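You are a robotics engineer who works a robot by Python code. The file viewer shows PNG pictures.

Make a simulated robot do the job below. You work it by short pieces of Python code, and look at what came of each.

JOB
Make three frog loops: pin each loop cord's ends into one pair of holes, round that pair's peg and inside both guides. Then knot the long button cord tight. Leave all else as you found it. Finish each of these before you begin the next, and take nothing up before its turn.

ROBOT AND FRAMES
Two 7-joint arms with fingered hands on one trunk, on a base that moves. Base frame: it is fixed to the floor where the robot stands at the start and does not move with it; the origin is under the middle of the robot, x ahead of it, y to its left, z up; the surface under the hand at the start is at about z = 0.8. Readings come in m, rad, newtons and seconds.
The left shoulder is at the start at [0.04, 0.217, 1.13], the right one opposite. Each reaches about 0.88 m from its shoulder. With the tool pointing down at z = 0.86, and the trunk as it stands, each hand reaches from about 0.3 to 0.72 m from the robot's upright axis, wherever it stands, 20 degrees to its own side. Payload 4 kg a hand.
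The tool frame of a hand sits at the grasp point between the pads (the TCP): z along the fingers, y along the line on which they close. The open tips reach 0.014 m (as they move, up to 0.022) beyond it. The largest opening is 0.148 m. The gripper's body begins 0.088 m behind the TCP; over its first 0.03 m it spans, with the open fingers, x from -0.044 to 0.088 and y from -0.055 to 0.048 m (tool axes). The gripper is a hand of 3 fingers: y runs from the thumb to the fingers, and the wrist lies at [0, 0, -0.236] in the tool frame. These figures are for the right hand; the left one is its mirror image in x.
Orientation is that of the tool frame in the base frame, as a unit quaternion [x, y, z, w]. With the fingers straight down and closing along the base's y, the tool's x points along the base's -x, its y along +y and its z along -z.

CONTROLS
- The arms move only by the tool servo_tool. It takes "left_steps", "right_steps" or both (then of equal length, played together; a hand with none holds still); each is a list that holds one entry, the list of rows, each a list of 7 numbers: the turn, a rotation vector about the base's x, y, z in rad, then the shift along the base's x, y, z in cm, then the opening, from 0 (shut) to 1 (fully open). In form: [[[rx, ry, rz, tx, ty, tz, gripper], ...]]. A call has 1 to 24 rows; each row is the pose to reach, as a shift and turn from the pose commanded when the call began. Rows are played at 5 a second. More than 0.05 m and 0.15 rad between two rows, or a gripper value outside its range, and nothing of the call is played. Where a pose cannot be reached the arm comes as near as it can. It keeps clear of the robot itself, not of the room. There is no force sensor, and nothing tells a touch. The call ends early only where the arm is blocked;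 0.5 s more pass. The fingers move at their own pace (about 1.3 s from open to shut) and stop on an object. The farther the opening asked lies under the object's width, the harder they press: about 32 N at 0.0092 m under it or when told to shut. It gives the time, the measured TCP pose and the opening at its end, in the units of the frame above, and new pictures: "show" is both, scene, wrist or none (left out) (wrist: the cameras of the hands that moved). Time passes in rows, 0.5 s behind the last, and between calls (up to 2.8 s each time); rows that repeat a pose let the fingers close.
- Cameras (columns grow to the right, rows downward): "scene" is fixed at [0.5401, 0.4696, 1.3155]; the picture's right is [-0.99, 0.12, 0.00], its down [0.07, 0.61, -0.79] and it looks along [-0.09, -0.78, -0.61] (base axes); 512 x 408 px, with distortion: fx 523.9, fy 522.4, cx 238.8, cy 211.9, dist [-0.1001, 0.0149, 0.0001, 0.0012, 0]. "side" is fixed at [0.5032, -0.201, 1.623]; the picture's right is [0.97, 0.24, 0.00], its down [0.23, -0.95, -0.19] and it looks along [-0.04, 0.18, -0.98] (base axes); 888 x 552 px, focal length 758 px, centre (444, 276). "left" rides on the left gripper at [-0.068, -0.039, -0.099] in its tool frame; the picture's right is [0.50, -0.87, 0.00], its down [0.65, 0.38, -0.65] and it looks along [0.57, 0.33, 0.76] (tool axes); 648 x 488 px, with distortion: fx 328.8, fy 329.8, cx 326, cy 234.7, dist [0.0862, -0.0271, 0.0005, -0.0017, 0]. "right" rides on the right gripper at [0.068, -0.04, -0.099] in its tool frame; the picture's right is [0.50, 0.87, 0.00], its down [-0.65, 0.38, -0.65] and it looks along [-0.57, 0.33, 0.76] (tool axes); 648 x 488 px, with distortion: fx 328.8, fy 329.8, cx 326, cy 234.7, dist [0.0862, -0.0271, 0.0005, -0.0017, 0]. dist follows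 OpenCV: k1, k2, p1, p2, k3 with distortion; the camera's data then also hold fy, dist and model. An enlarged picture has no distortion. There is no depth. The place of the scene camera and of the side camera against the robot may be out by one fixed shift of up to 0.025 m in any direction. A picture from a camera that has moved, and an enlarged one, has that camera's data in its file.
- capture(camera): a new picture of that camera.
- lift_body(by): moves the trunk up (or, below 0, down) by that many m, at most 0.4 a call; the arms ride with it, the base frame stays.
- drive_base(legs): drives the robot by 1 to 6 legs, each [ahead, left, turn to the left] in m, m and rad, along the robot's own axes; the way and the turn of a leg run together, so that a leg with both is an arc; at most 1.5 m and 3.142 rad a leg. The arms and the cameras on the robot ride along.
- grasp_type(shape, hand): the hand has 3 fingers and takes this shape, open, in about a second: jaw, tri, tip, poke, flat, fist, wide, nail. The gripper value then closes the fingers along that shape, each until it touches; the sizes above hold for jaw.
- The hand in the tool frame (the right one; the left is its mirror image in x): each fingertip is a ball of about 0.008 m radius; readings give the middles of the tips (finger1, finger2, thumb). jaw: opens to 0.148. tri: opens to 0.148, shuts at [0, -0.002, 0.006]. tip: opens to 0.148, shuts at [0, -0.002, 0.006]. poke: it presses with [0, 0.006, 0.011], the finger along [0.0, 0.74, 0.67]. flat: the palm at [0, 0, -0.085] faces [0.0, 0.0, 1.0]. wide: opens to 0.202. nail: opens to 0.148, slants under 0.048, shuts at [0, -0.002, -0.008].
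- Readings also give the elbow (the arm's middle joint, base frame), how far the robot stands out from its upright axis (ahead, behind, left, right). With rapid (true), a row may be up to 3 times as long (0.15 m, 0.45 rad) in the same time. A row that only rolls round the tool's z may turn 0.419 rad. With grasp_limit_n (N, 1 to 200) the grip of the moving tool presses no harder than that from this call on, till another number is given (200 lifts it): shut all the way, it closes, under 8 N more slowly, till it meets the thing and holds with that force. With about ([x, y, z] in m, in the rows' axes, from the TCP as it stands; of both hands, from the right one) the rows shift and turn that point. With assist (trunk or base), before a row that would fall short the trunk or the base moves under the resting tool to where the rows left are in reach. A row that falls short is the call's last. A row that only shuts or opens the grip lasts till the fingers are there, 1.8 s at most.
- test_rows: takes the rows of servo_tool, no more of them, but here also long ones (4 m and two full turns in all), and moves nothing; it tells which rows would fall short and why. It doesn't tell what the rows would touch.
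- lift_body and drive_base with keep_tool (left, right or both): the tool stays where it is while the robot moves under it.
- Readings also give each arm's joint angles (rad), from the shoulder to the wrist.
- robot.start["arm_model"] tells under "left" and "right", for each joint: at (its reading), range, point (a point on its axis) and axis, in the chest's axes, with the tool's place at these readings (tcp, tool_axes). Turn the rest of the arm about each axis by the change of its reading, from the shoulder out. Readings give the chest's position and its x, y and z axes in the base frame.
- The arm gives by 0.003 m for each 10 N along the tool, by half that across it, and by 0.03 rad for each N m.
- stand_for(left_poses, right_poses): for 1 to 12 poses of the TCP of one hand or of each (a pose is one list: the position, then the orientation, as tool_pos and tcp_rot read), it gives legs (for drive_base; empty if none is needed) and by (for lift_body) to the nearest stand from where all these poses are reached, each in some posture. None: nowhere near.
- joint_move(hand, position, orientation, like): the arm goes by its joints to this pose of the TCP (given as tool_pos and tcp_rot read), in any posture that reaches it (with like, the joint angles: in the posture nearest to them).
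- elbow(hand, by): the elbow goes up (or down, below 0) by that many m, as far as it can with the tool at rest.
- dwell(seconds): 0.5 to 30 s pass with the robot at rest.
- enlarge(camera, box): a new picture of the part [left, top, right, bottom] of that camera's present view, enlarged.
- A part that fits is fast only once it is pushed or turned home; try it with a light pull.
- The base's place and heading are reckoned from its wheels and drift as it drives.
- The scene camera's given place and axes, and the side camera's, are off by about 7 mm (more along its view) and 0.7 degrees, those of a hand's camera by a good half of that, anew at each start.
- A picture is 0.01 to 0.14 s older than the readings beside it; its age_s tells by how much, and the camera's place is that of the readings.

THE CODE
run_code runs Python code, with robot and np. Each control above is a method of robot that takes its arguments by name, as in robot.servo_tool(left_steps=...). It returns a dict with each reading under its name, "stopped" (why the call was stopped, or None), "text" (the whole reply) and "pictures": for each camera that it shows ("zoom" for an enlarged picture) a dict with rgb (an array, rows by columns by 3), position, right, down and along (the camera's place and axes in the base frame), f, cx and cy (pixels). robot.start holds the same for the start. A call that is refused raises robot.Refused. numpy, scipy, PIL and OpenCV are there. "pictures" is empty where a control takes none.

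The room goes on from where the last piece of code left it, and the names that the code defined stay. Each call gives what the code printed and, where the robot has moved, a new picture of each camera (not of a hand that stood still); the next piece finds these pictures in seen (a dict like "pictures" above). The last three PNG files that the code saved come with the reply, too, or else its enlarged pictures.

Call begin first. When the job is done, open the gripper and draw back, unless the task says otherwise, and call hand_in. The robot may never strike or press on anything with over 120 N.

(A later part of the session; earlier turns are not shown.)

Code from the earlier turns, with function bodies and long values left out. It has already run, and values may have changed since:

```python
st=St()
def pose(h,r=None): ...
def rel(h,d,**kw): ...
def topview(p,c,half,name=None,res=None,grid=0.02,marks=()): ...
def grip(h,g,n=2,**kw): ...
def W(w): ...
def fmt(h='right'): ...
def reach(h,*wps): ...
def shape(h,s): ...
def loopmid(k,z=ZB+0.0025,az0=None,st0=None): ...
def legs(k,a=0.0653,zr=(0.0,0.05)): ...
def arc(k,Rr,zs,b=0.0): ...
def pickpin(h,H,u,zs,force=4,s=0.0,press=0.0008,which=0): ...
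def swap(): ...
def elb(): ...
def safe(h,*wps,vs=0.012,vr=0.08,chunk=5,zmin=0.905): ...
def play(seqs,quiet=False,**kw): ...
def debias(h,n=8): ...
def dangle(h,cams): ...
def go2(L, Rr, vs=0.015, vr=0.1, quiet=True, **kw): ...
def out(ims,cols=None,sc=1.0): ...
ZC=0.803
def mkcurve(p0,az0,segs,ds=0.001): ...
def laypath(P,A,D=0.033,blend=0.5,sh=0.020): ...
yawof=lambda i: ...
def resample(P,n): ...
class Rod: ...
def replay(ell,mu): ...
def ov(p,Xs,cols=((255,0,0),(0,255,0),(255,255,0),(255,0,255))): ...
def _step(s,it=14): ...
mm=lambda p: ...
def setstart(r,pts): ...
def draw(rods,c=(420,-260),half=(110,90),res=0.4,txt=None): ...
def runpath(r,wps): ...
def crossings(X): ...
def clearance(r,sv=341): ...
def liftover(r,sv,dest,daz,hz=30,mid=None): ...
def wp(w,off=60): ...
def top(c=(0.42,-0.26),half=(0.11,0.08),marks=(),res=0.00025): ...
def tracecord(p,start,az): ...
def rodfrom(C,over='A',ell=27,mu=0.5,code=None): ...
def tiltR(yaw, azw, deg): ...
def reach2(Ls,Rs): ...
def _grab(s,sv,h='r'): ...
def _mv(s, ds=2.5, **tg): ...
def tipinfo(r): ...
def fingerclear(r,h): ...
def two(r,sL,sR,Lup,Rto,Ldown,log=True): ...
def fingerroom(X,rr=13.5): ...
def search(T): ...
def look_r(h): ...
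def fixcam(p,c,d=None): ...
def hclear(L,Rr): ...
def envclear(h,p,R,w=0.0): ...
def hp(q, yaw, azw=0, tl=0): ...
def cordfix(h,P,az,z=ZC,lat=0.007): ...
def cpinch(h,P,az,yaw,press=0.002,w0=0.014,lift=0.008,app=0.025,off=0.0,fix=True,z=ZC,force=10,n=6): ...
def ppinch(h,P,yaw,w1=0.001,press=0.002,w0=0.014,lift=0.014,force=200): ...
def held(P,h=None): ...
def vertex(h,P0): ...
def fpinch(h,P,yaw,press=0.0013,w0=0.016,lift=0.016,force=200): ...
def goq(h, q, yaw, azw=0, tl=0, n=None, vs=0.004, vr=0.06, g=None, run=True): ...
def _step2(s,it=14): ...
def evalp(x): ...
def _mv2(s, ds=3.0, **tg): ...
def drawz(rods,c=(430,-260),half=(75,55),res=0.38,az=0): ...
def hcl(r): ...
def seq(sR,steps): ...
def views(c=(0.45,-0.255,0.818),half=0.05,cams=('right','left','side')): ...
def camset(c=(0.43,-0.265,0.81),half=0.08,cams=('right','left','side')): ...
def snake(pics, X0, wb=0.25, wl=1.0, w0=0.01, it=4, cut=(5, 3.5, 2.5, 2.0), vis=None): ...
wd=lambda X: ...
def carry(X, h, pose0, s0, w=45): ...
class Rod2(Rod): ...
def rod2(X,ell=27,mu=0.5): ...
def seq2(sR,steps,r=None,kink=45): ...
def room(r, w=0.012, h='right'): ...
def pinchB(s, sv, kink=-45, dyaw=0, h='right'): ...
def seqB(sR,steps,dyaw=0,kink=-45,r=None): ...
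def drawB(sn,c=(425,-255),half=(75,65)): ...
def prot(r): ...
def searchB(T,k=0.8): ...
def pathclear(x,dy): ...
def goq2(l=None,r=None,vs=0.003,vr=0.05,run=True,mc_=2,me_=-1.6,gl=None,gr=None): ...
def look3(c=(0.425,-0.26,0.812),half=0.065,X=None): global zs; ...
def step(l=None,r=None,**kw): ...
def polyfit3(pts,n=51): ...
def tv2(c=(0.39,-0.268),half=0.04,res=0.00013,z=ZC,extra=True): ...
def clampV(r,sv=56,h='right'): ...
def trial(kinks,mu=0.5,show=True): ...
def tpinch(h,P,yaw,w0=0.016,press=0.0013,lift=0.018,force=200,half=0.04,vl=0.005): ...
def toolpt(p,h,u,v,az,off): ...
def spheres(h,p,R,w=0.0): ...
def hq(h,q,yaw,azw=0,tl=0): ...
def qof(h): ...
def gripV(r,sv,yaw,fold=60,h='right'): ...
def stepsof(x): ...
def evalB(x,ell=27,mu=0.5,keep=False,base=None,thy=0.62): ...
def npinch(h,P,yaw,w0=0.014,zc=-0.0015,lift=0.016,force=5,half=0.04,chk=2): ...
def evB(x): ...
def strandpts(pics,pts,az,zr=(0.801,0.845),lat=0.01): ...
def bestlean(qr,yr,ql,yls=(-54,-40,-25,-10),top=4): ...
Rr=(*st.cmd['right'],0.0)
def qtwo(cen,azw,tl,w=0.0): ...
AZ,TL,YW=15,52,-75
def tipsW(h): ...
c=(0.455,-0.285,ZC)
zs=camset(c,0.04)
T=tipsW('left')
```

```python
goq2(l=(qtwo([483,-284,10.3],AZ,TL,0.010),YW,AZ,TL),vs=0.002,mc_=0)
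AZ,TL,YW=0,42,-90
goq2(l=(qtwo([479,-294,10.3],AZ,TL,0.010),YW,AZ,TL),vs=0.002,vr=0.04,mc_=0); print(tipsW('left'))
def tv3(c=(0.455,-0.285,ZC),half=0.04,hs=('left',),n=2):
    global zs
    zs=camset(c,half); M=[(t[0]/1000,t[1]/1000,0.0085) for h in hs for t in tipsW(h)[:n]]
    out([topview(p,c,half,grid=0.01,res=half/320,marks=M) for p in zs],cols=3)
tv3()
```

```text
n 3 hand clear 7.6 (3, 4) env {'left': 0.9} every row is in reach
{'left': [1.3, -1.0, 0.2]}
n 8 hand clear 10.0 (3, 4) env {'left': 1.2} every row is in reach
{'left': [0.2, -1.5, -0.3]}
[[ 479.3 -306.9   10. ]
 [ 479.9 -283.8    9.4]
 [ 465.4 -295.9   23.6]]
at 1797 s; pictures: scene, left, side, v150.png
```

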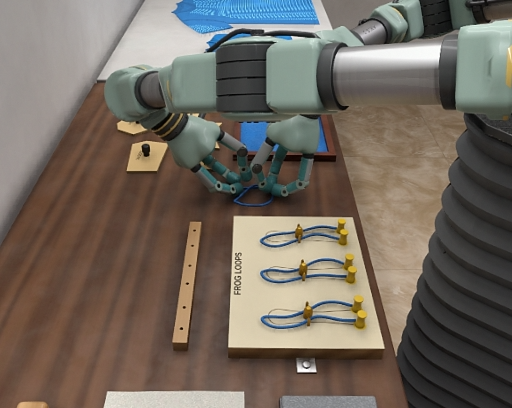

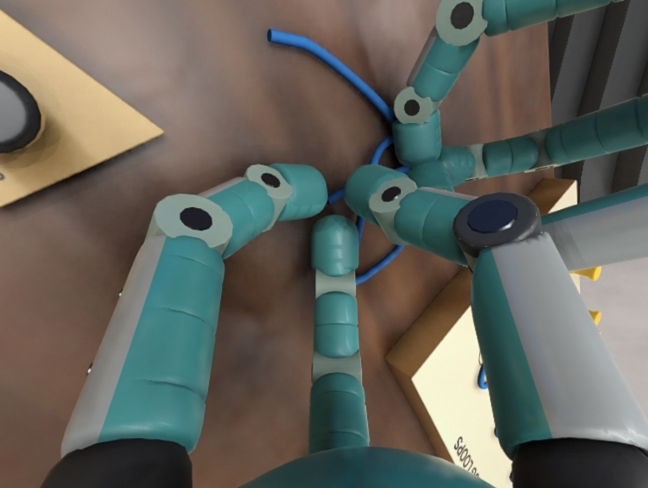

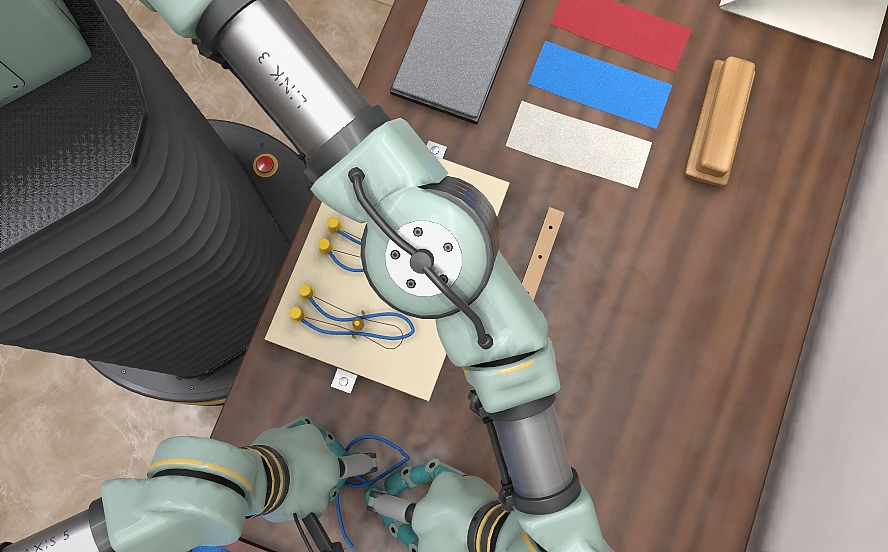

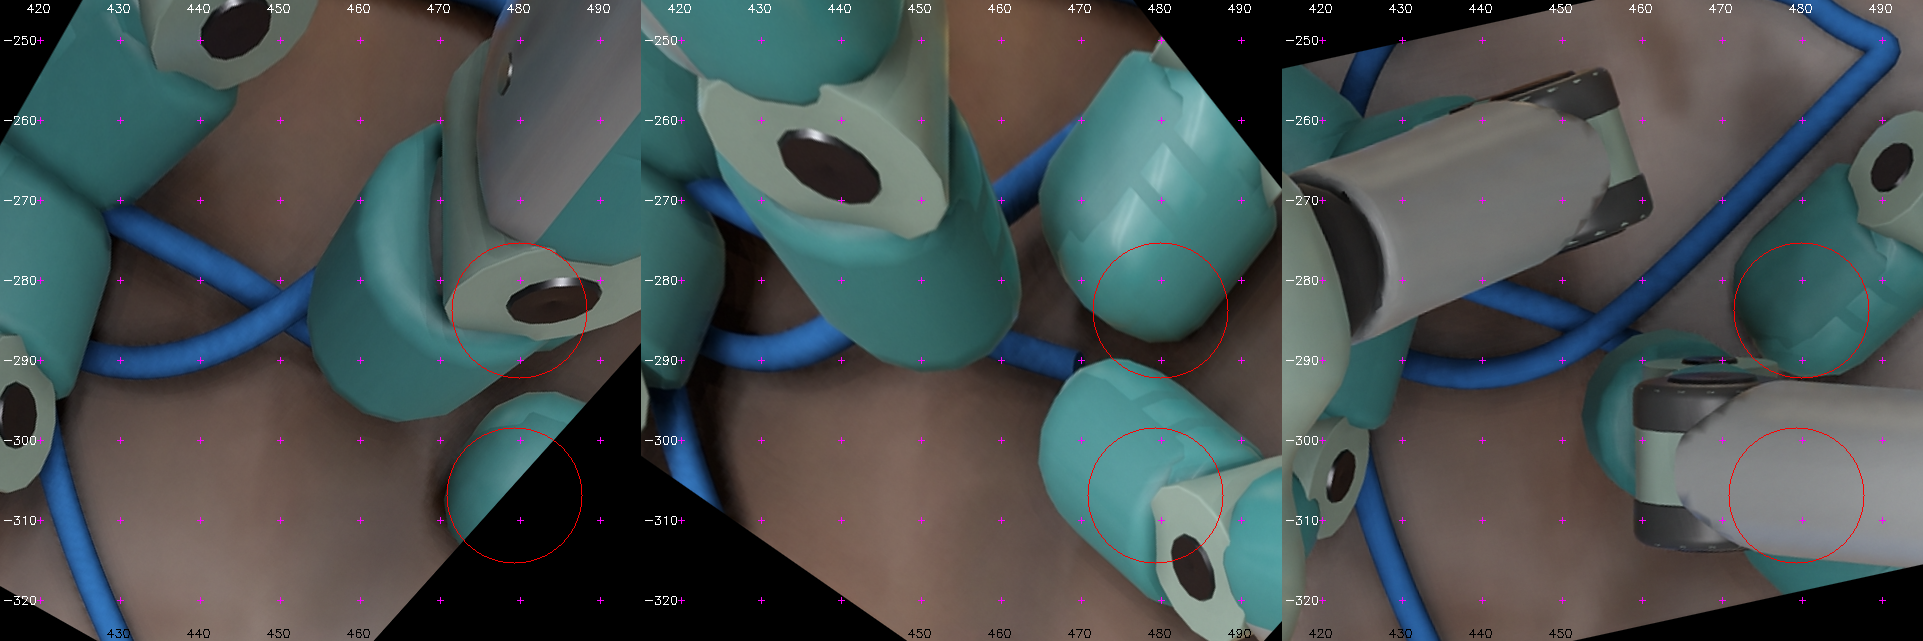

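```python
def cenL(): T=tipsW('left'); return (T[0]+T[1])/2
goq2(l=(qtwo([478,-290.5,9.6],AZ,TL,0.010),YW,AZ,TL),vs=0.002,mc_=0); print(cenL())
e=cenL()-np.array([478,-290.5,9.6])
goq2(l=(qtwo(np.array([467,-290.7,9.3])-e*[0,1,1],AZ,TL,0.010),YW,AZ,TL),vs=0.002,mc_=0); print(cenL(),tipsW('left'))
tv3(half=0.03); out([p['rgb'] for p in zs],cols=3)
```

```text
n 2 hand clear 7.1 (3, 4) env {'left': 0.6} every row is in reach
{'left': [-0.2, 0.3, -0.5]}
[ 478.2  -290.05    8.8 ]
n 6 hand clear 4.2 (4, 5) env {'left': 0.7} every row is in reach
{'left': [0.3, 0.1, -0.0]}
[ 467.7  -290.85    9.8 ] [[ 467.4 -302.4   10.1]
 [ 468.  -279.3    9.5]
 [ 453.5 -291.4   23.7]]
scale 0.893
at 1800 s; pictures: scene, left, side, v151.png, v152.png
```

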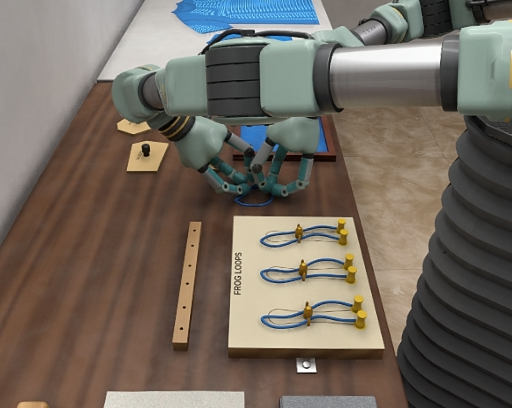

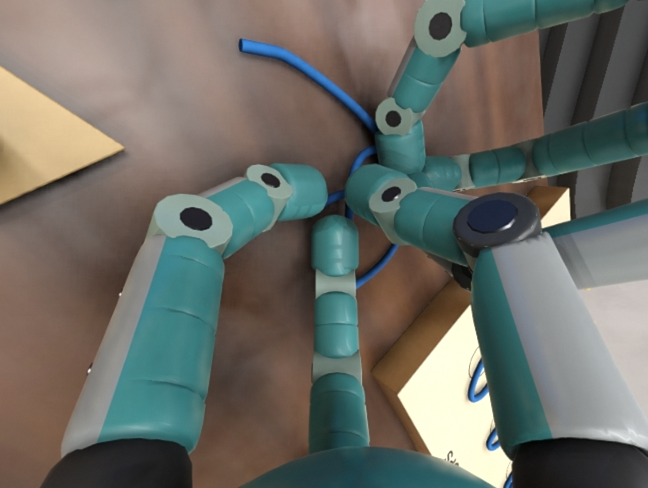

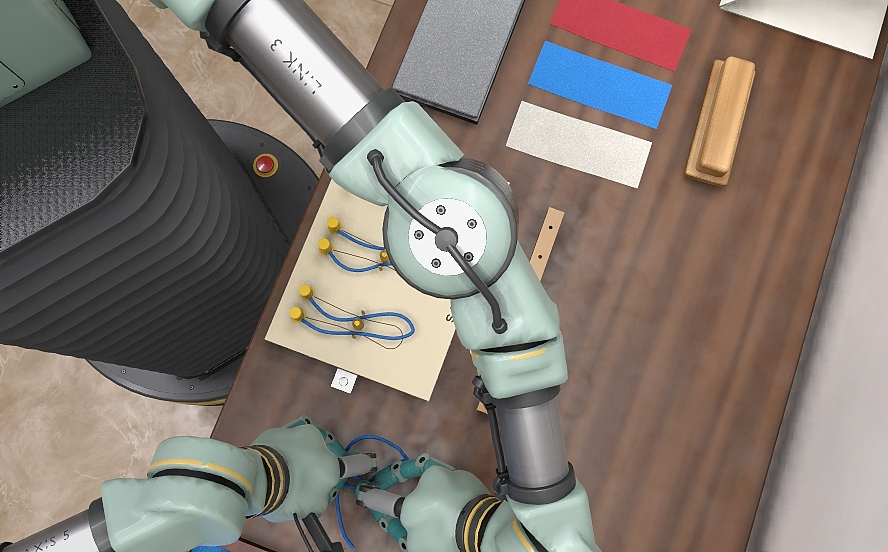

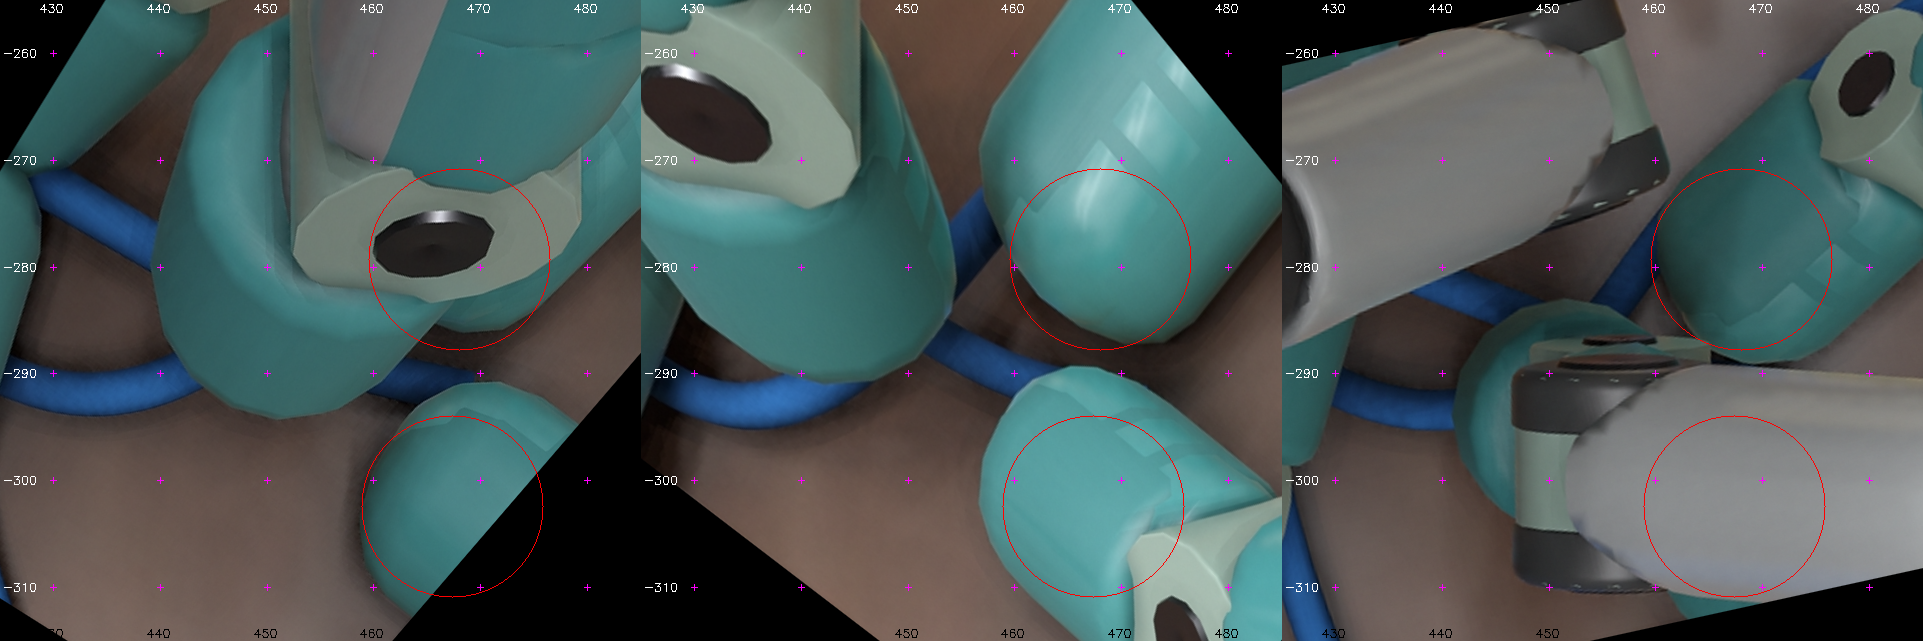

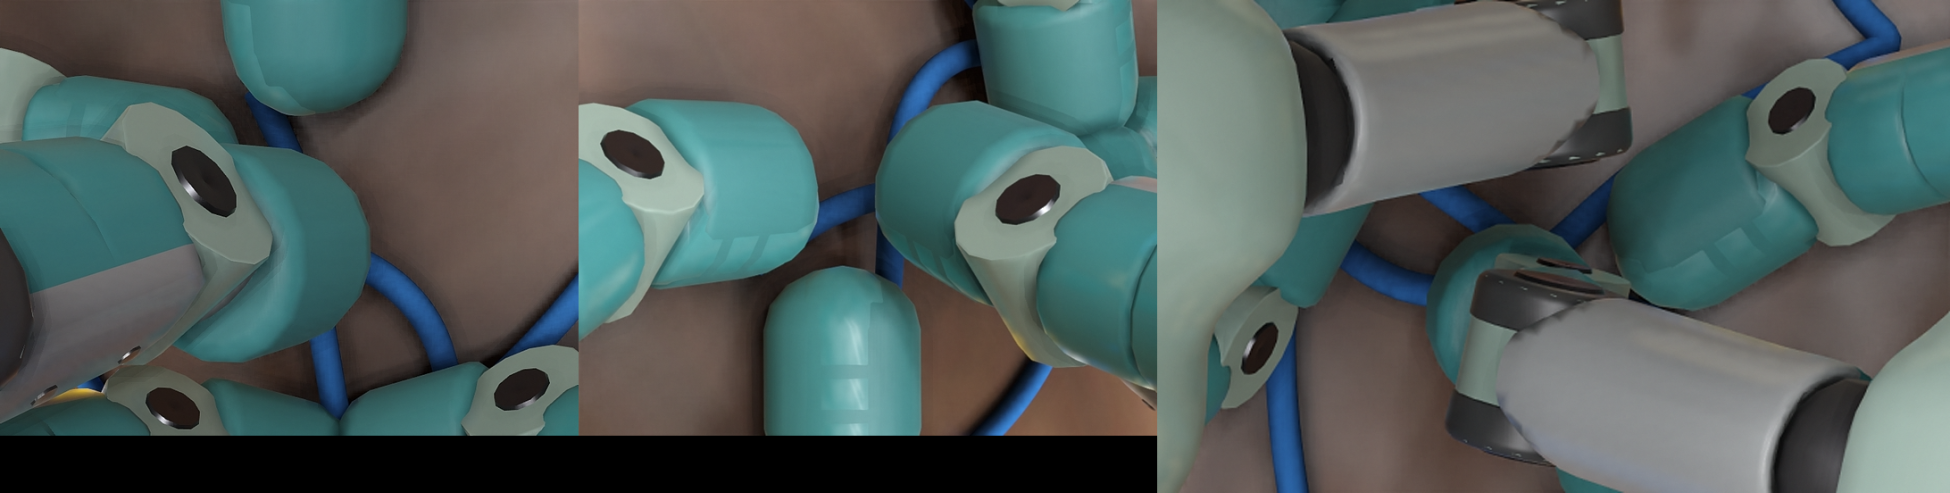

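```python
goq2(l=(qtwo([462,-291.0,9.2],AZ,TL,0.010),YW,AZ,TL),vs=0.002,mc_=-1); print(cenL(),(pose('right')[0]-st.cmd['right'][0])*1000)
a=camset((0.46,-0.288,ZC),0.03)
goq2(l=(qtwo([462.5,-291.0,9.9],AZ,TL,0.005),YW,AZ,TL),vs=0.001,mc_=-1,gl=W(0.005)); print(cenL(),fmt('left'))
b=camset((0.46,-0.288,ZC),0.03)
out([p['rgb'] for p in a+b],cols=3)
```

```text
n 3 hand clear 2.1 (4, 5) env {'left': 0.2} every row is in reach
{'left': [1.8, -0.1, 0.2]}
[ 464.2  -290.95    9.1 ] [0.372  0.6078 1.8908]
n 2 hand clear 3.0 (4, 5) env {'left': 0.9} every row is in reach
{'left': [1.5, 0.5, 0.7]}
[ 464.4  -290.6    12.95] r [8.  8.2 8.5] z [3.7 4.3 3.7] w 6.8
scale 0.893
at 1802 s; pictures: scene, left, side, v153.png
```

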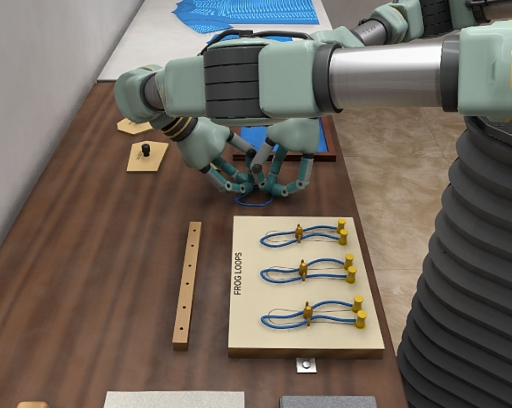

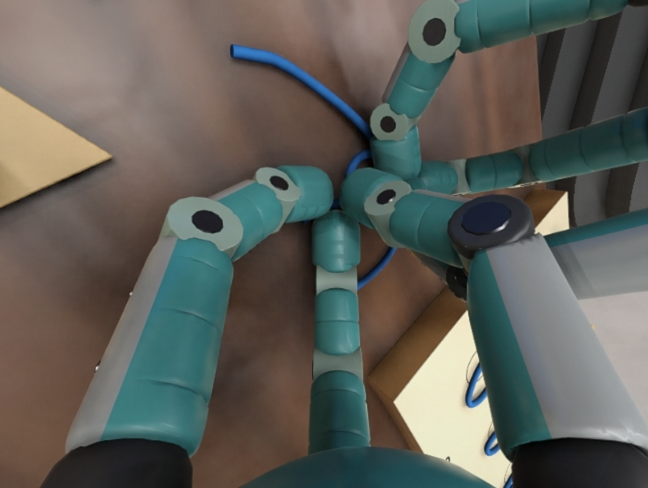

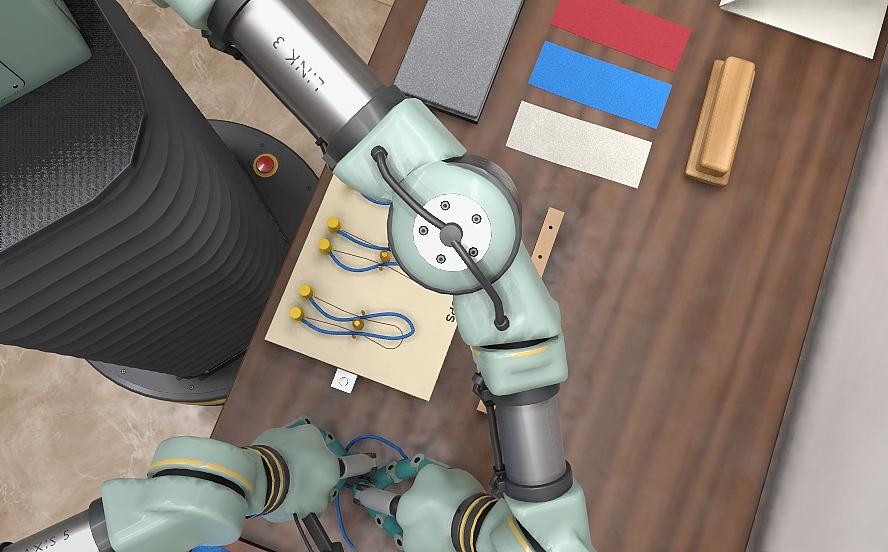

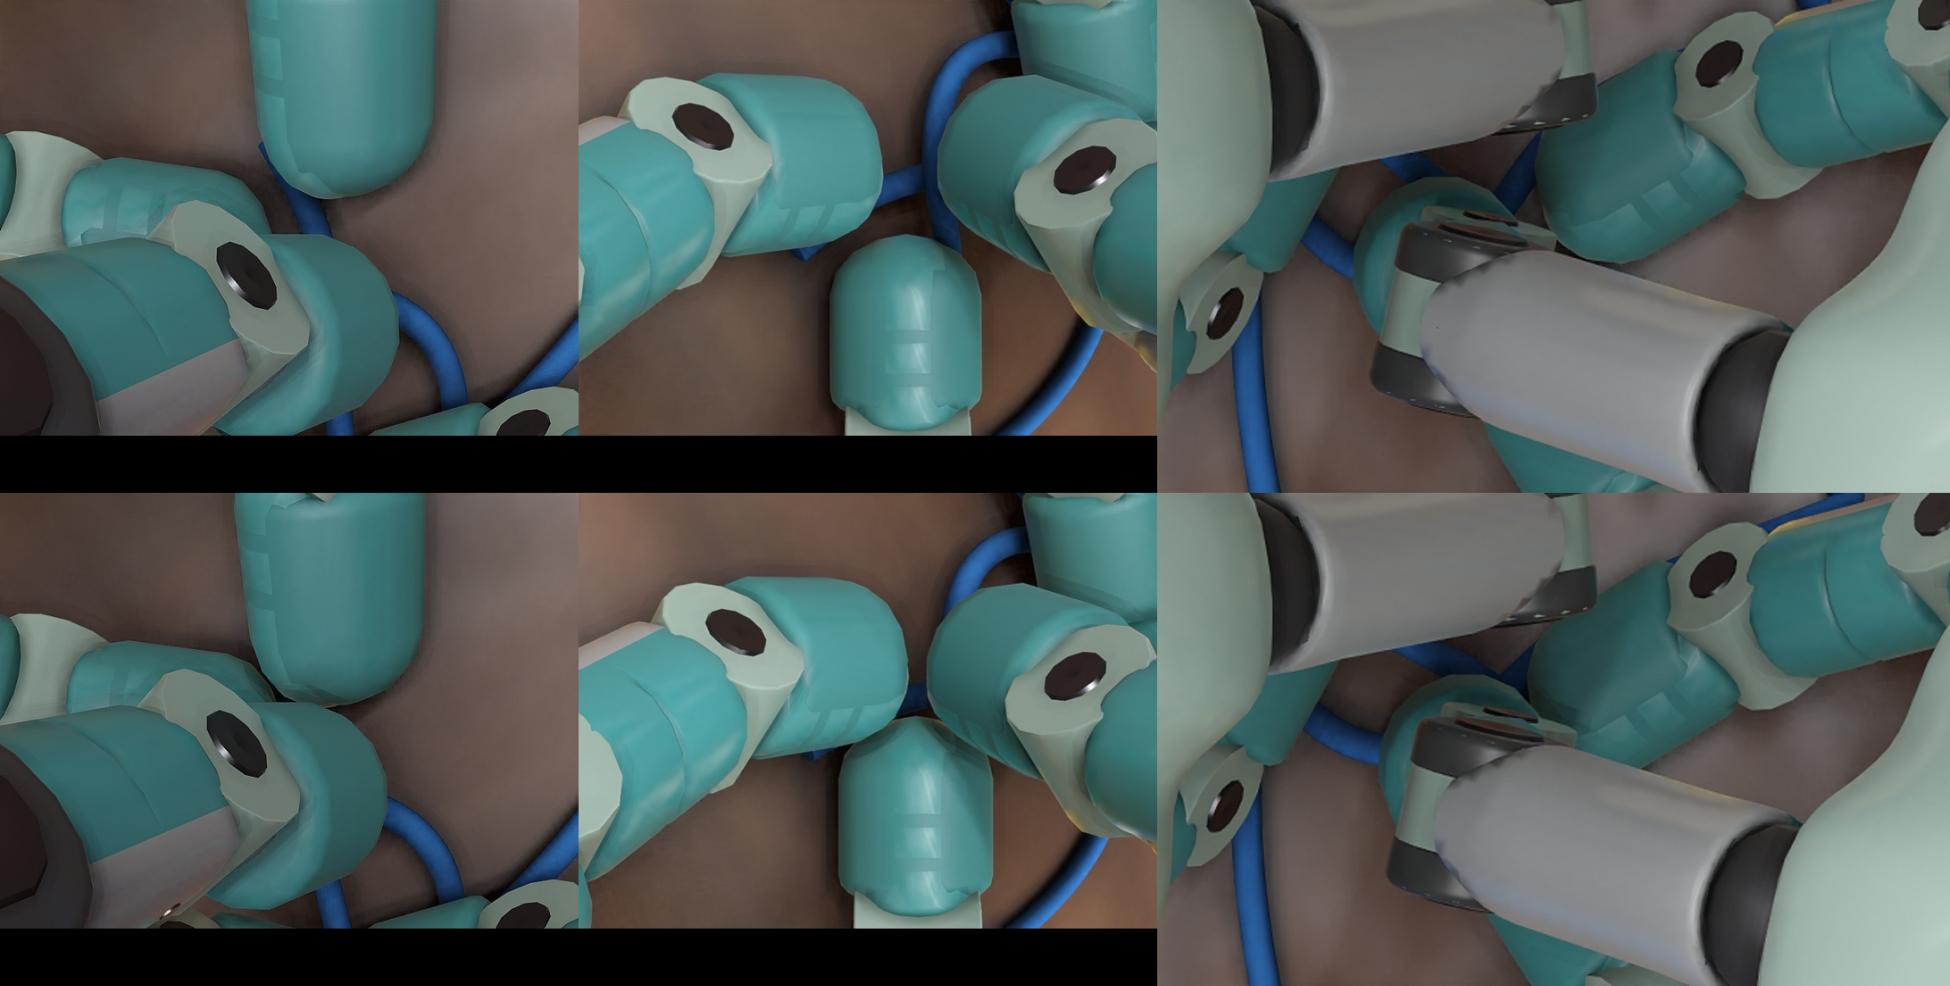

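```python
grip('left',0,n=4); print(cenL(),fmt('left'),tipsW('left'))
d=np.array([462.5,-291.2,8.3])-cenL(); print(d)
rel('left',[d[0]/1000,d[1]/1000,0],vs=0.001,quiet=True); print(cenL())
rel('left',[0,0,d[2]/1000],vs=0.001,quiet=True); print(cenL(),fmt('left'),(pose('left')[0]-st.cmd['left'][0])*1000)
look3((0.46,-0.288,ZC),0.03)
```

```text
[ 462.35 -290.1    10.8 ] r [6.  6.9 4.2] z [7.6 7.2 7. ] w 0.3 [[ 462.2 -295.1   10.7]
 [ 462.5 -285.1   10.9]
 [ 456.5 -290.6   16.6]]
[ 0.15 -1.1  -2.5 ]
[ 461.15 -291.1     9.  ]
[ 460.55 -291.1     9.5 ] r [6.  6.9 4.2] z [7.6 7.2 7. ] w 0.3 [-0.2633  0.5     2.3282]
scale 0.893
at 1807 s; pictures: scene, left, side, v154.png
```

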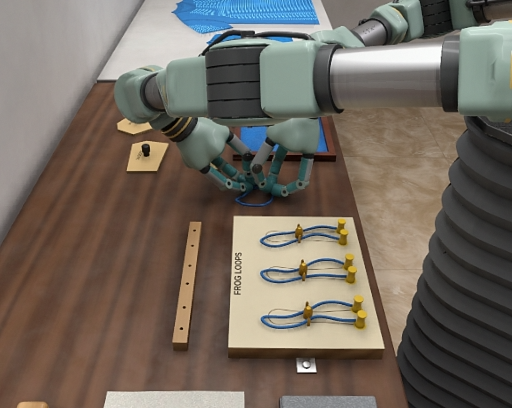

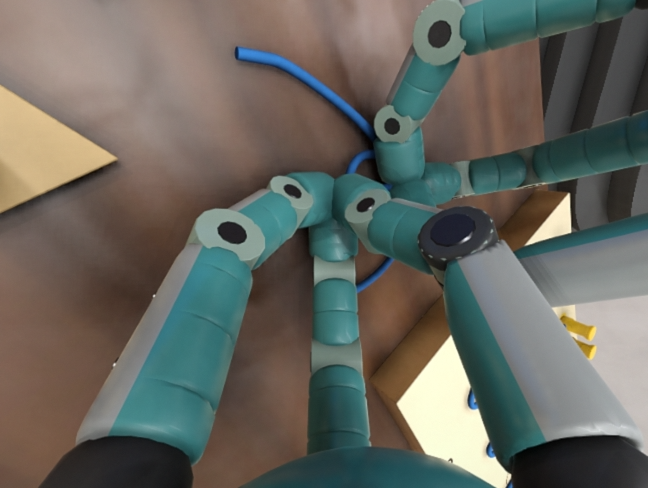

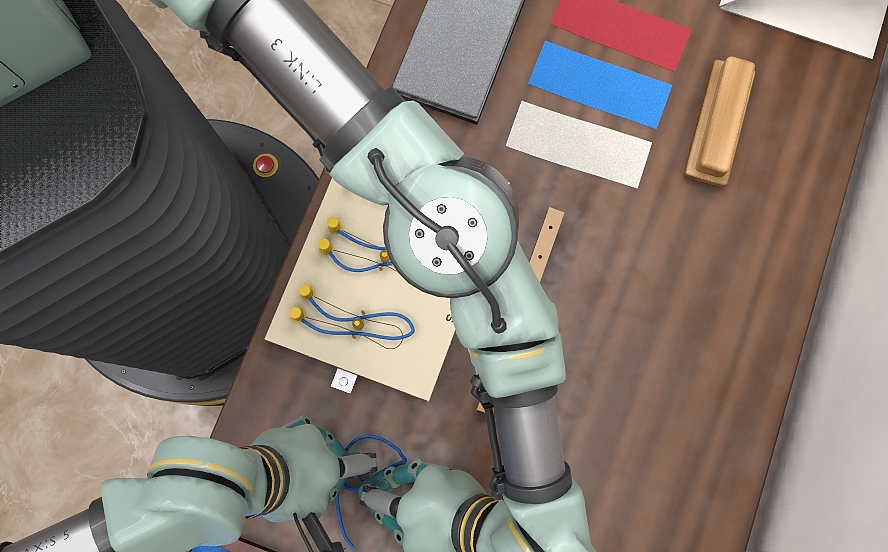

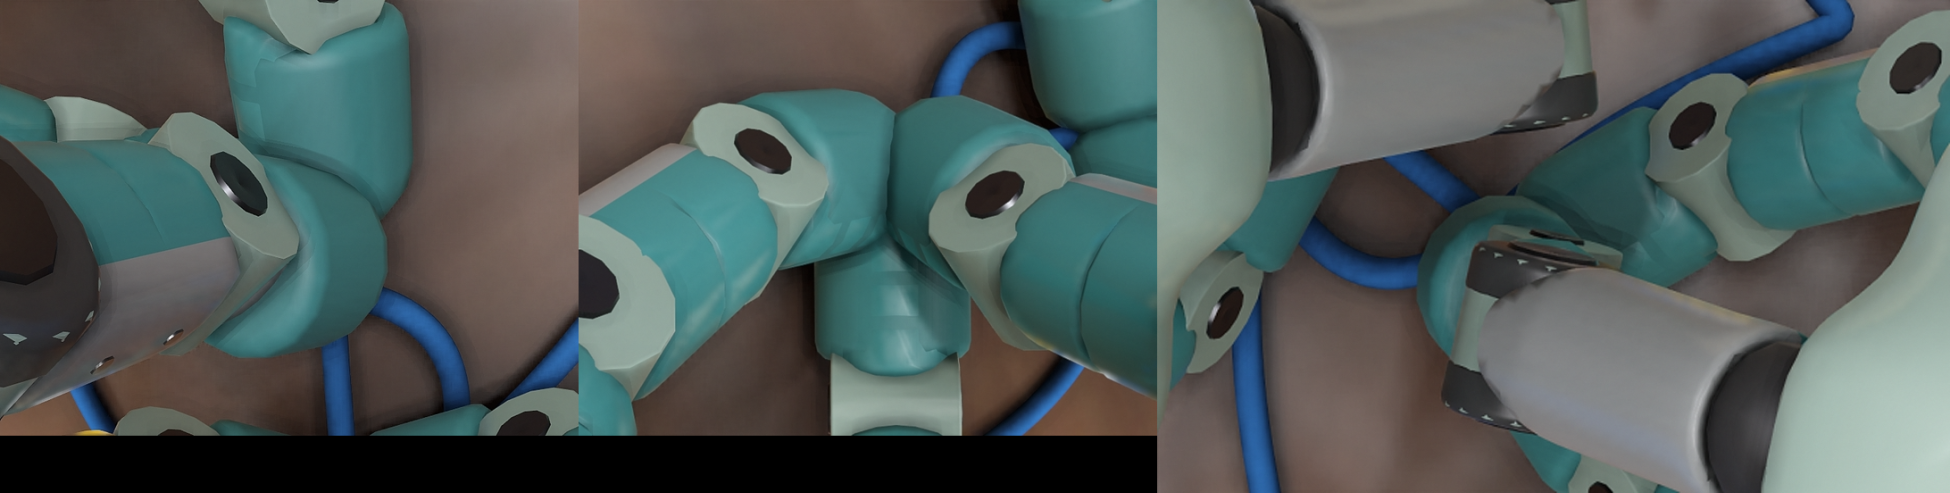

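```python
grip('right',W(0.011),n=4); print(fmt('right'),tipsW('right'))
a=camset((0.432,-0.282,ZC),0.04)
goq2(r=((420,-272,24),108,200,22),vs=0.002,mc_=-1)
b=camset((0.432,-0.282,ZC),0.04)
out([p['rgb'] for p in a+b],cols=3); print(cenL())
```

```text
r [13.1 13.6 13.3] z [-9.5 -7.5 -8.5] w 11.4 [[ 417.7 -283.8   16.5]
 [ 411.1 -262.2   14.8]
 [ 432.6 -267.5   23.2]]
n 8 hand clear 4.9 (4, 4) env {'right': 5.8} every row is in reach
{'right': [-0.4, 0.3, -0.2]}
scale 0.893
[ 460.55 -291.1     9.4 ]
at 1815 s; pictures: scene, right, side, v155.png
```

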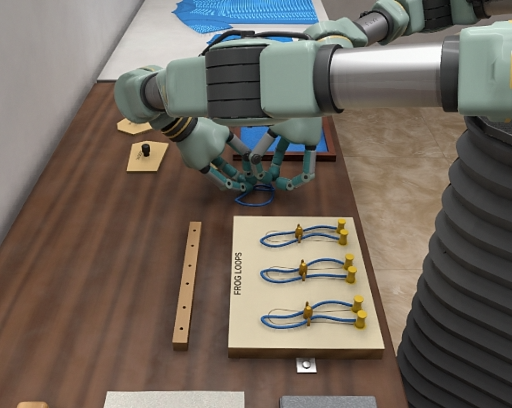

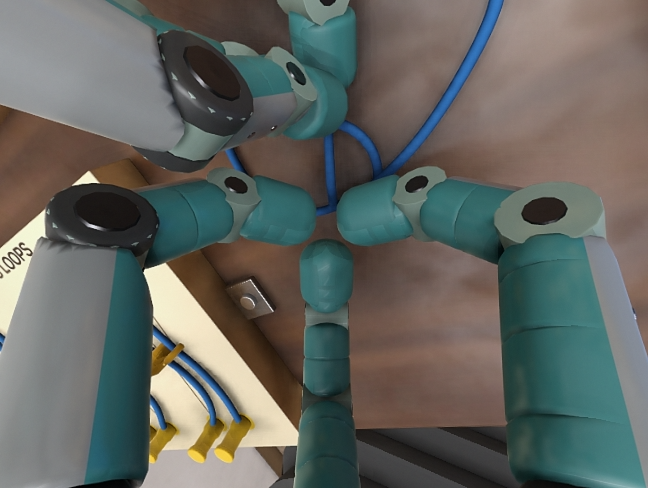

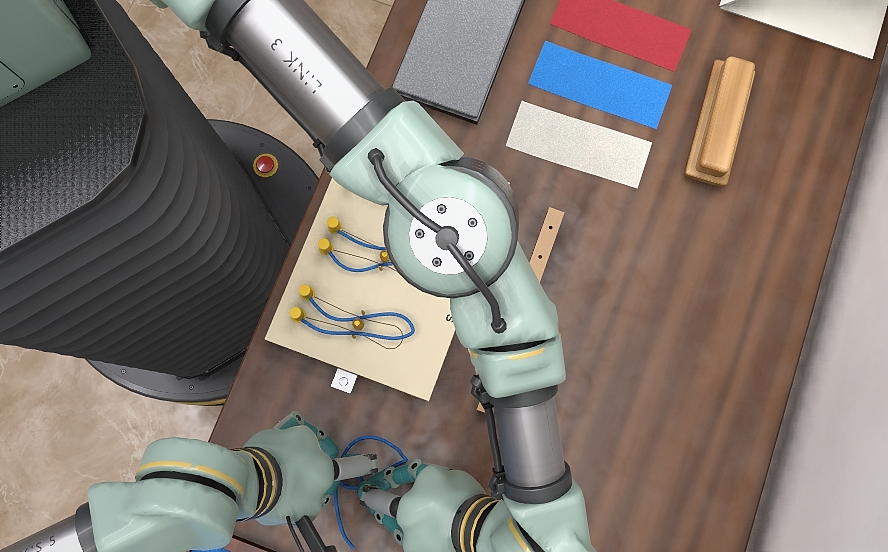

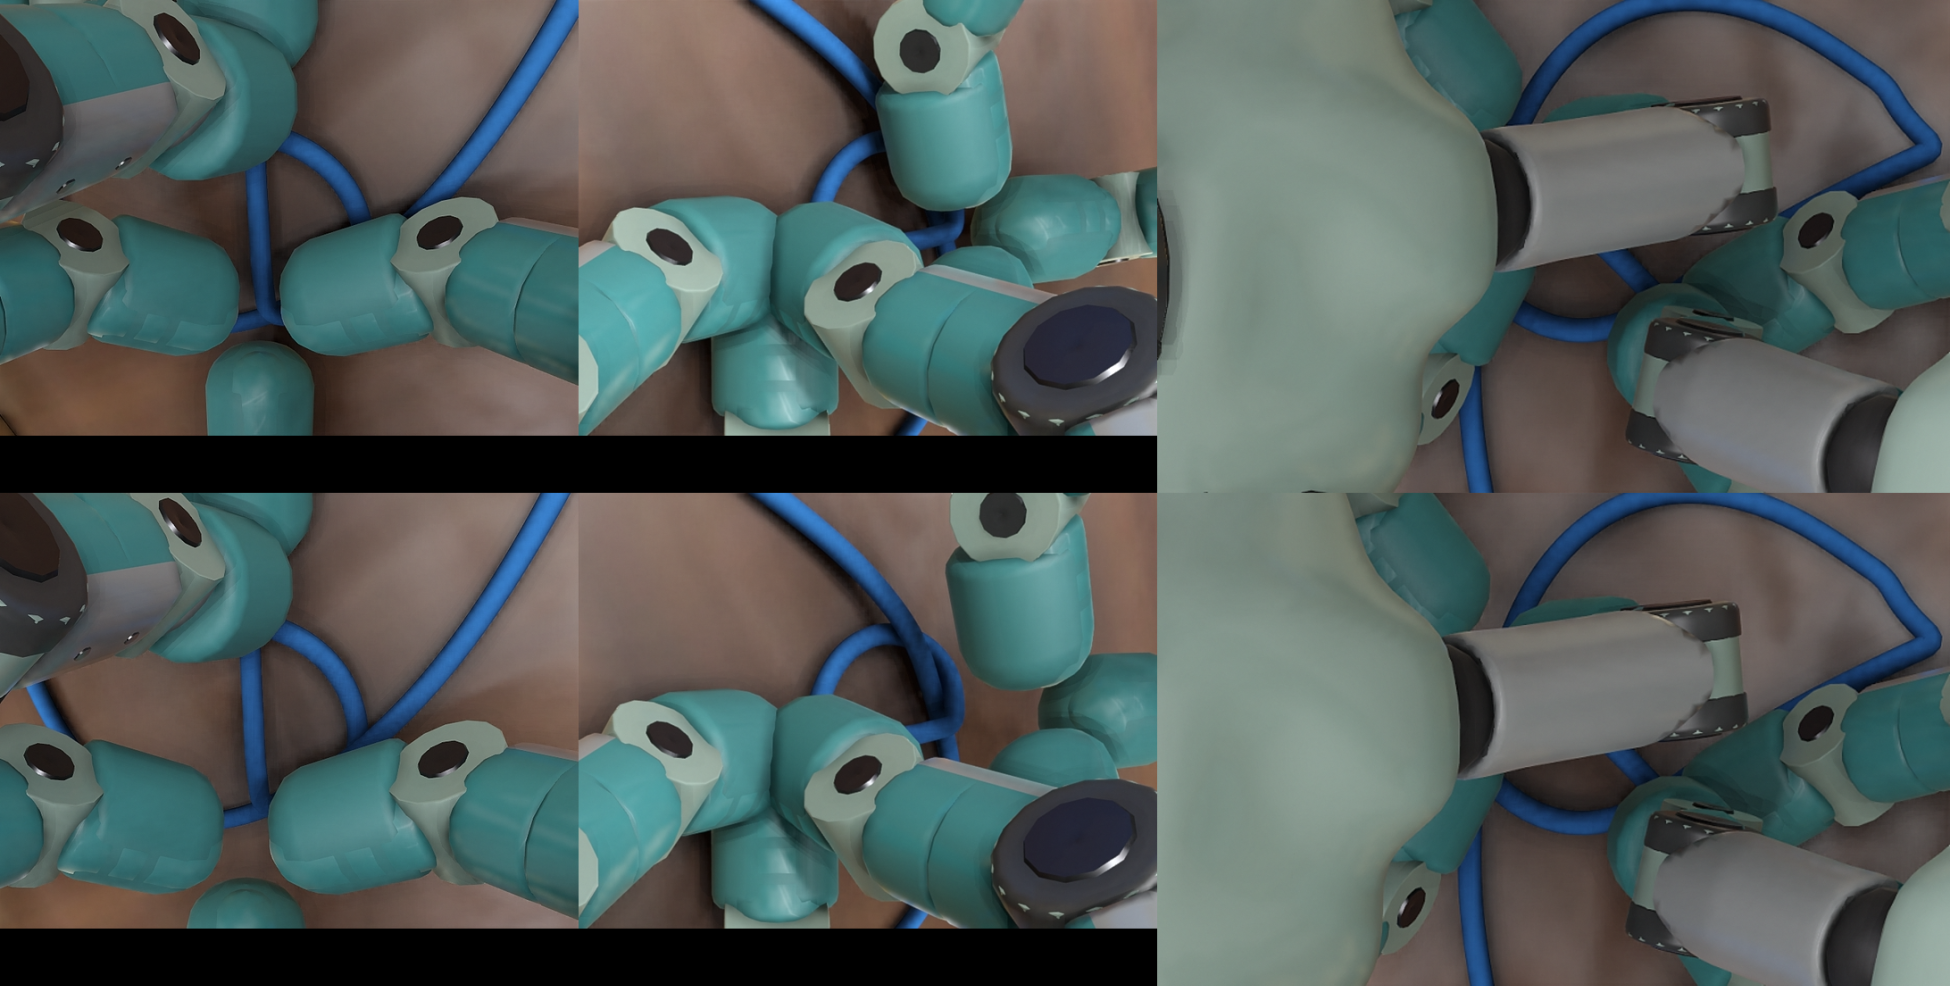

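```python
goq2(r=((410,-272,42),108,200,22),vs=0.005,mc_=-1)
goq2(r=((375,-255,58),108,200,22),vs=0.008,mc_=-1)
c=(0.44,-0.285,ZC); zs=camset(c,0.075)
out([topview(p,c,0.075,grid=0.01,res=0.075/320) for p in zs],cols=3)
look3((0.428,-0.28,0.805),0.035)
```

```text
n 5 hand clear 6.4 (4, 3) env {'right': 21.6} every row is in reach
{'right': [-0.3, 0.0, 0.9]}
n 6 hand clear 17.6 (4, 2) env {'right': 38.7} every row is in reach
{'right': [0.7, 0.3, 1.7]}
scale 0.893
at 1823 s; pictures: scene, right, side, v156.png, v157.png
```

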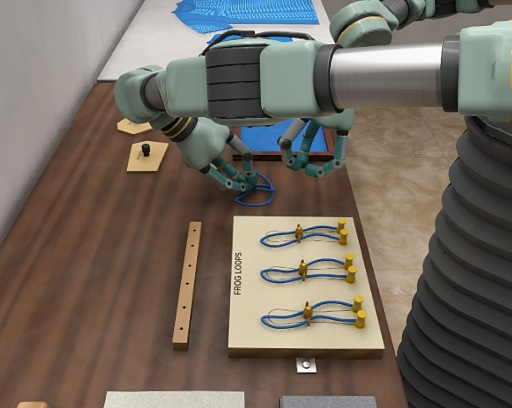

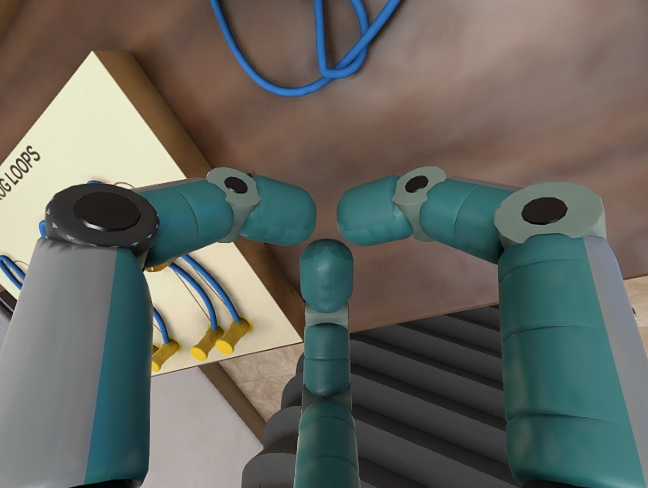

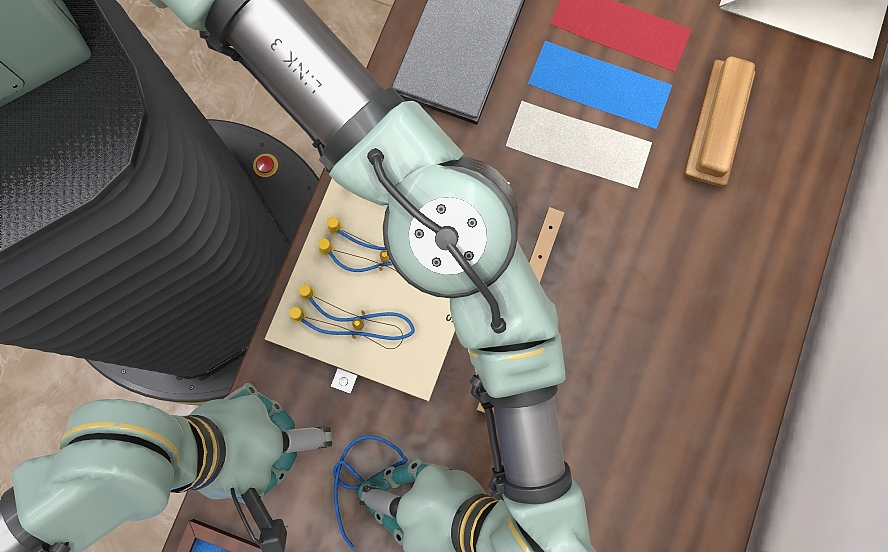

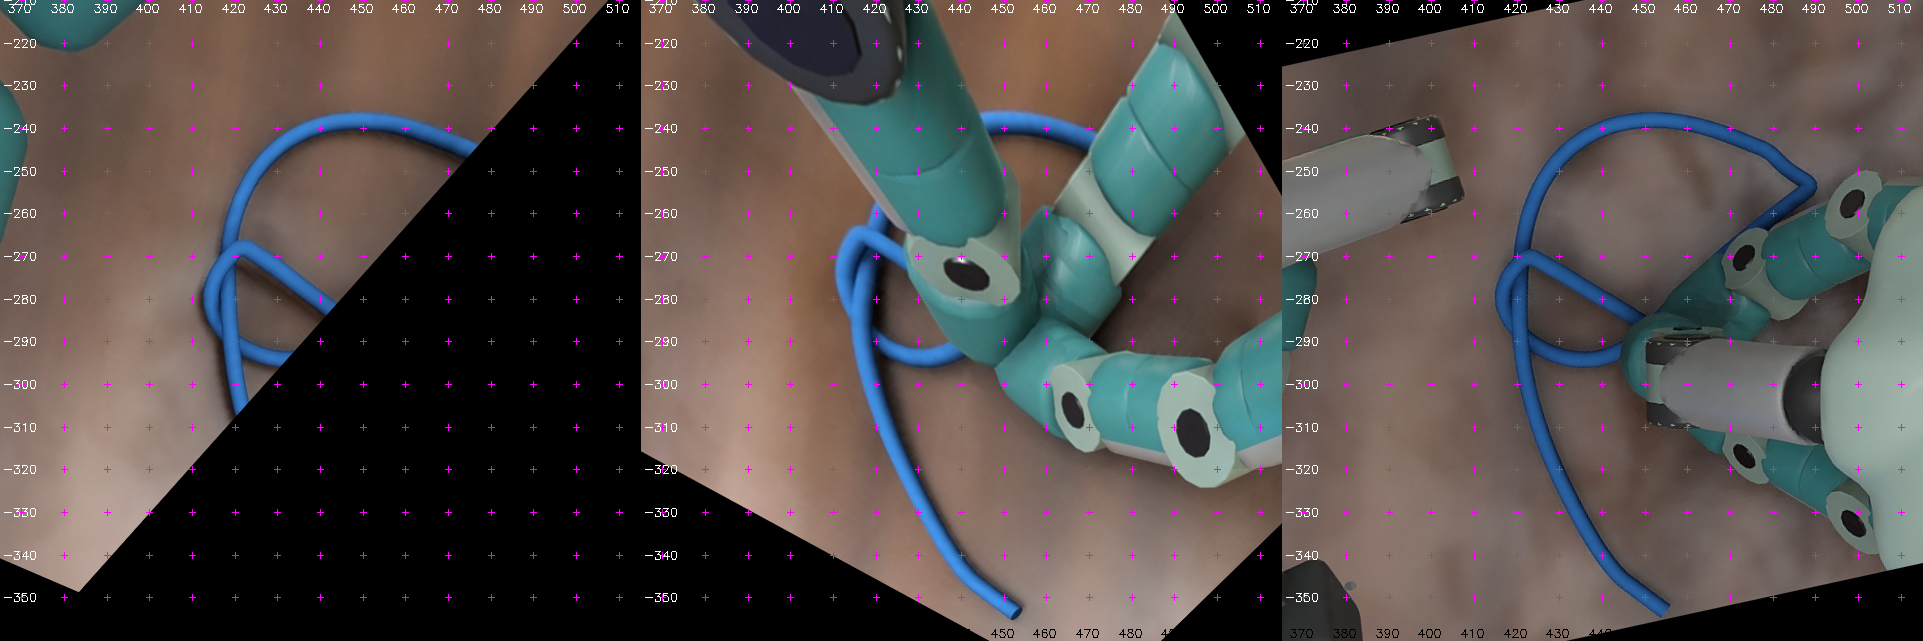

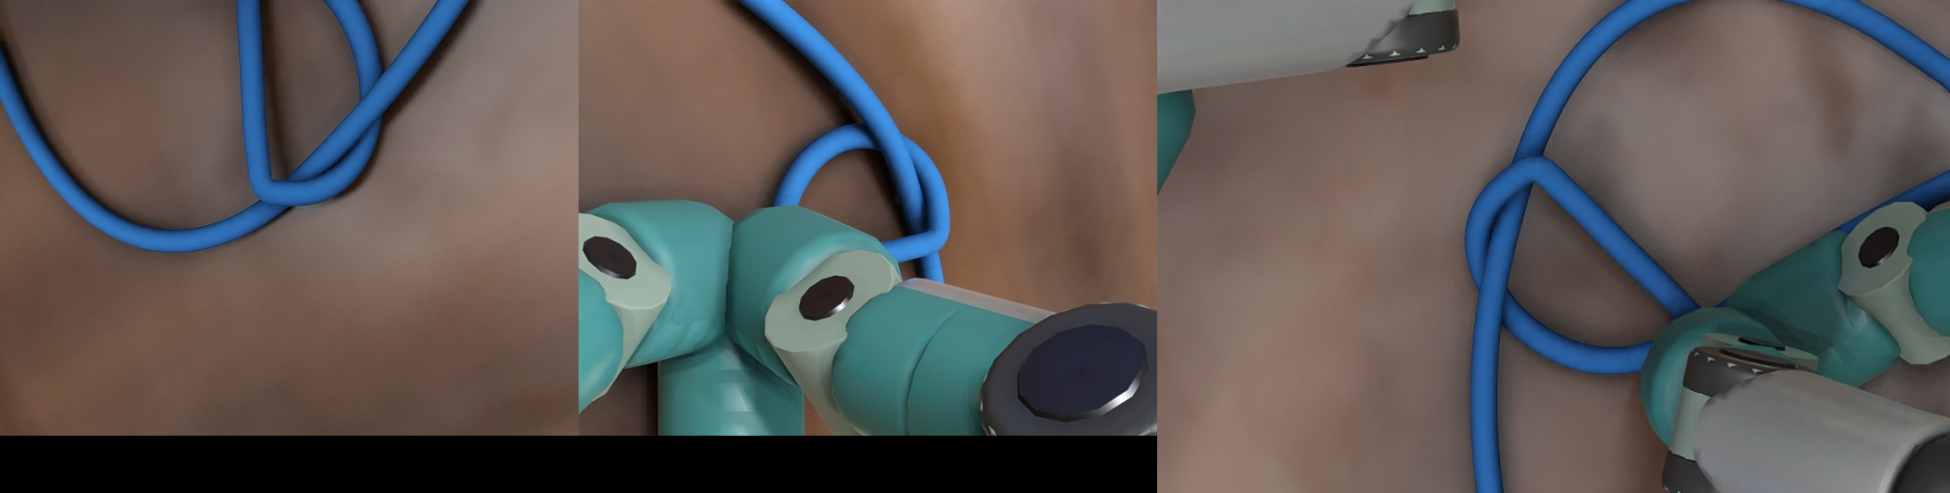

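```python
Ll=(*st.cmd['left'],0.0)
for H in ((424.5,-315),(426.3,-320),(428.3,-325),(430.5,-330)):
  for yaw in (40,50,60,70):
    p,R=hq('right',(*H,0),yaw); print(H,yaw,hclear(Ll,(p,R,0.014)),envclear('right',p+[0,0,0.0],R,0.014), [hclear(Ll,(*hq('right',(*H,0),yaw,a_,8),0.014))[0] for a_ in (180,200,230)])
```

```text
(424.5, -315) 40 (np.float64(0.5), 4, 22) (np.float64(-2.5), 0) [np.float64(3.5), np.float64(2.5), np.float64(0.1)]
(424.5, -315) 50 (np.float64(3.8), 4, 24) (np.float64(-2.5), 0) [np.float64(8.9), np.float64(8.5), np.float64(7.0)]
(424.5, -315) 60 (np.float64(3.8), 4, 24) (np.float64(-2.5), 0) [np.float64(10.0), np.float64(10.2), np.float64(10.2)]
(424.5, -315) 70 (np.float64(2.3), 18, 3) (np.float64(-2.5), 0) [np.float64(4.2), np.float64(4.4), np.float64(4.2)]
(426.3, -320) 40 (np.float64(-3.8), 4, 22) (np.float64(-2.5), 0) [np.float64(-0.5), np.float64(-2.2), np.float64(-4.7)]
(426.3, -320) 50 (np.float64(2.9), 4, 22) (np.float64(-2.5), 0) [np.float64(6.0), np.float64(5.0), np.float64(2.5)]
(426.3, -320) 60 (np.float64(4.9), 4, 24) (np.float64(-2.5), 0) [np.float64(11.5), np.float64(11.2), np.float64(9.7)]
(426.3, -320) 70 (np.float64(3.6), 19, 3) (np.float64(-2.5), 0) [np.float64(6.3), np.float64(6.6), np.float64(6.6)]
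(428.3, -325) 40 (np.float64(-7.9), 4, 22) (np.float64(-12.0), 3) [np.float64(-5.0), np.float64(-6.7), np.float64(-9.2)]
(428.3, -325) 50 (np.float64(-1.0), 4, 22) (np.float64(-2.5), 0) [np.float64(2.2), np.float64(0.7), np.float64(-1.7)]
(428.3, -325) 60 (np.float64(5.8), 5, 24) (np.float64(-2.5), 0) [np.float64(9.2), np.float64(8.1), np.float64(5.9)]
(428.3, -325) 70 (np.float64(5.3), 20, 4) (np.float64(-2.5), 0) [np.float64(9.1), np.float64(9.5), np.float64(9.7)]
(430.5, -330) 40 (np.float64(-12.6), 1, 19) (np.float64(-12.0), 3) [np.float64(-9.0), np.float64(-10.7), np.float64(-13.1)]
(430.5, -330) 50 (np.float64(-5.1), 1, 19) (np.float64(-12.0), 3) [np.float64(-1.8), np.float64(-3.1), np.float64(-5.4)]
(430.5, -330) 60 (np.float64(2.3), 2, 19) (np.float64(-2.5), 0) [np.float64(5.7), np.float64(4.5), np.float64(2.4)]
(430.5, -330) 70 (np.float64(6.6), 20, 4) (np.float64(-12.0), 11) [np.float64(12.0), np.float64(12.1), np.float64(10.2)]
at 1823 s; pictures: none, as the robot has not moved
```

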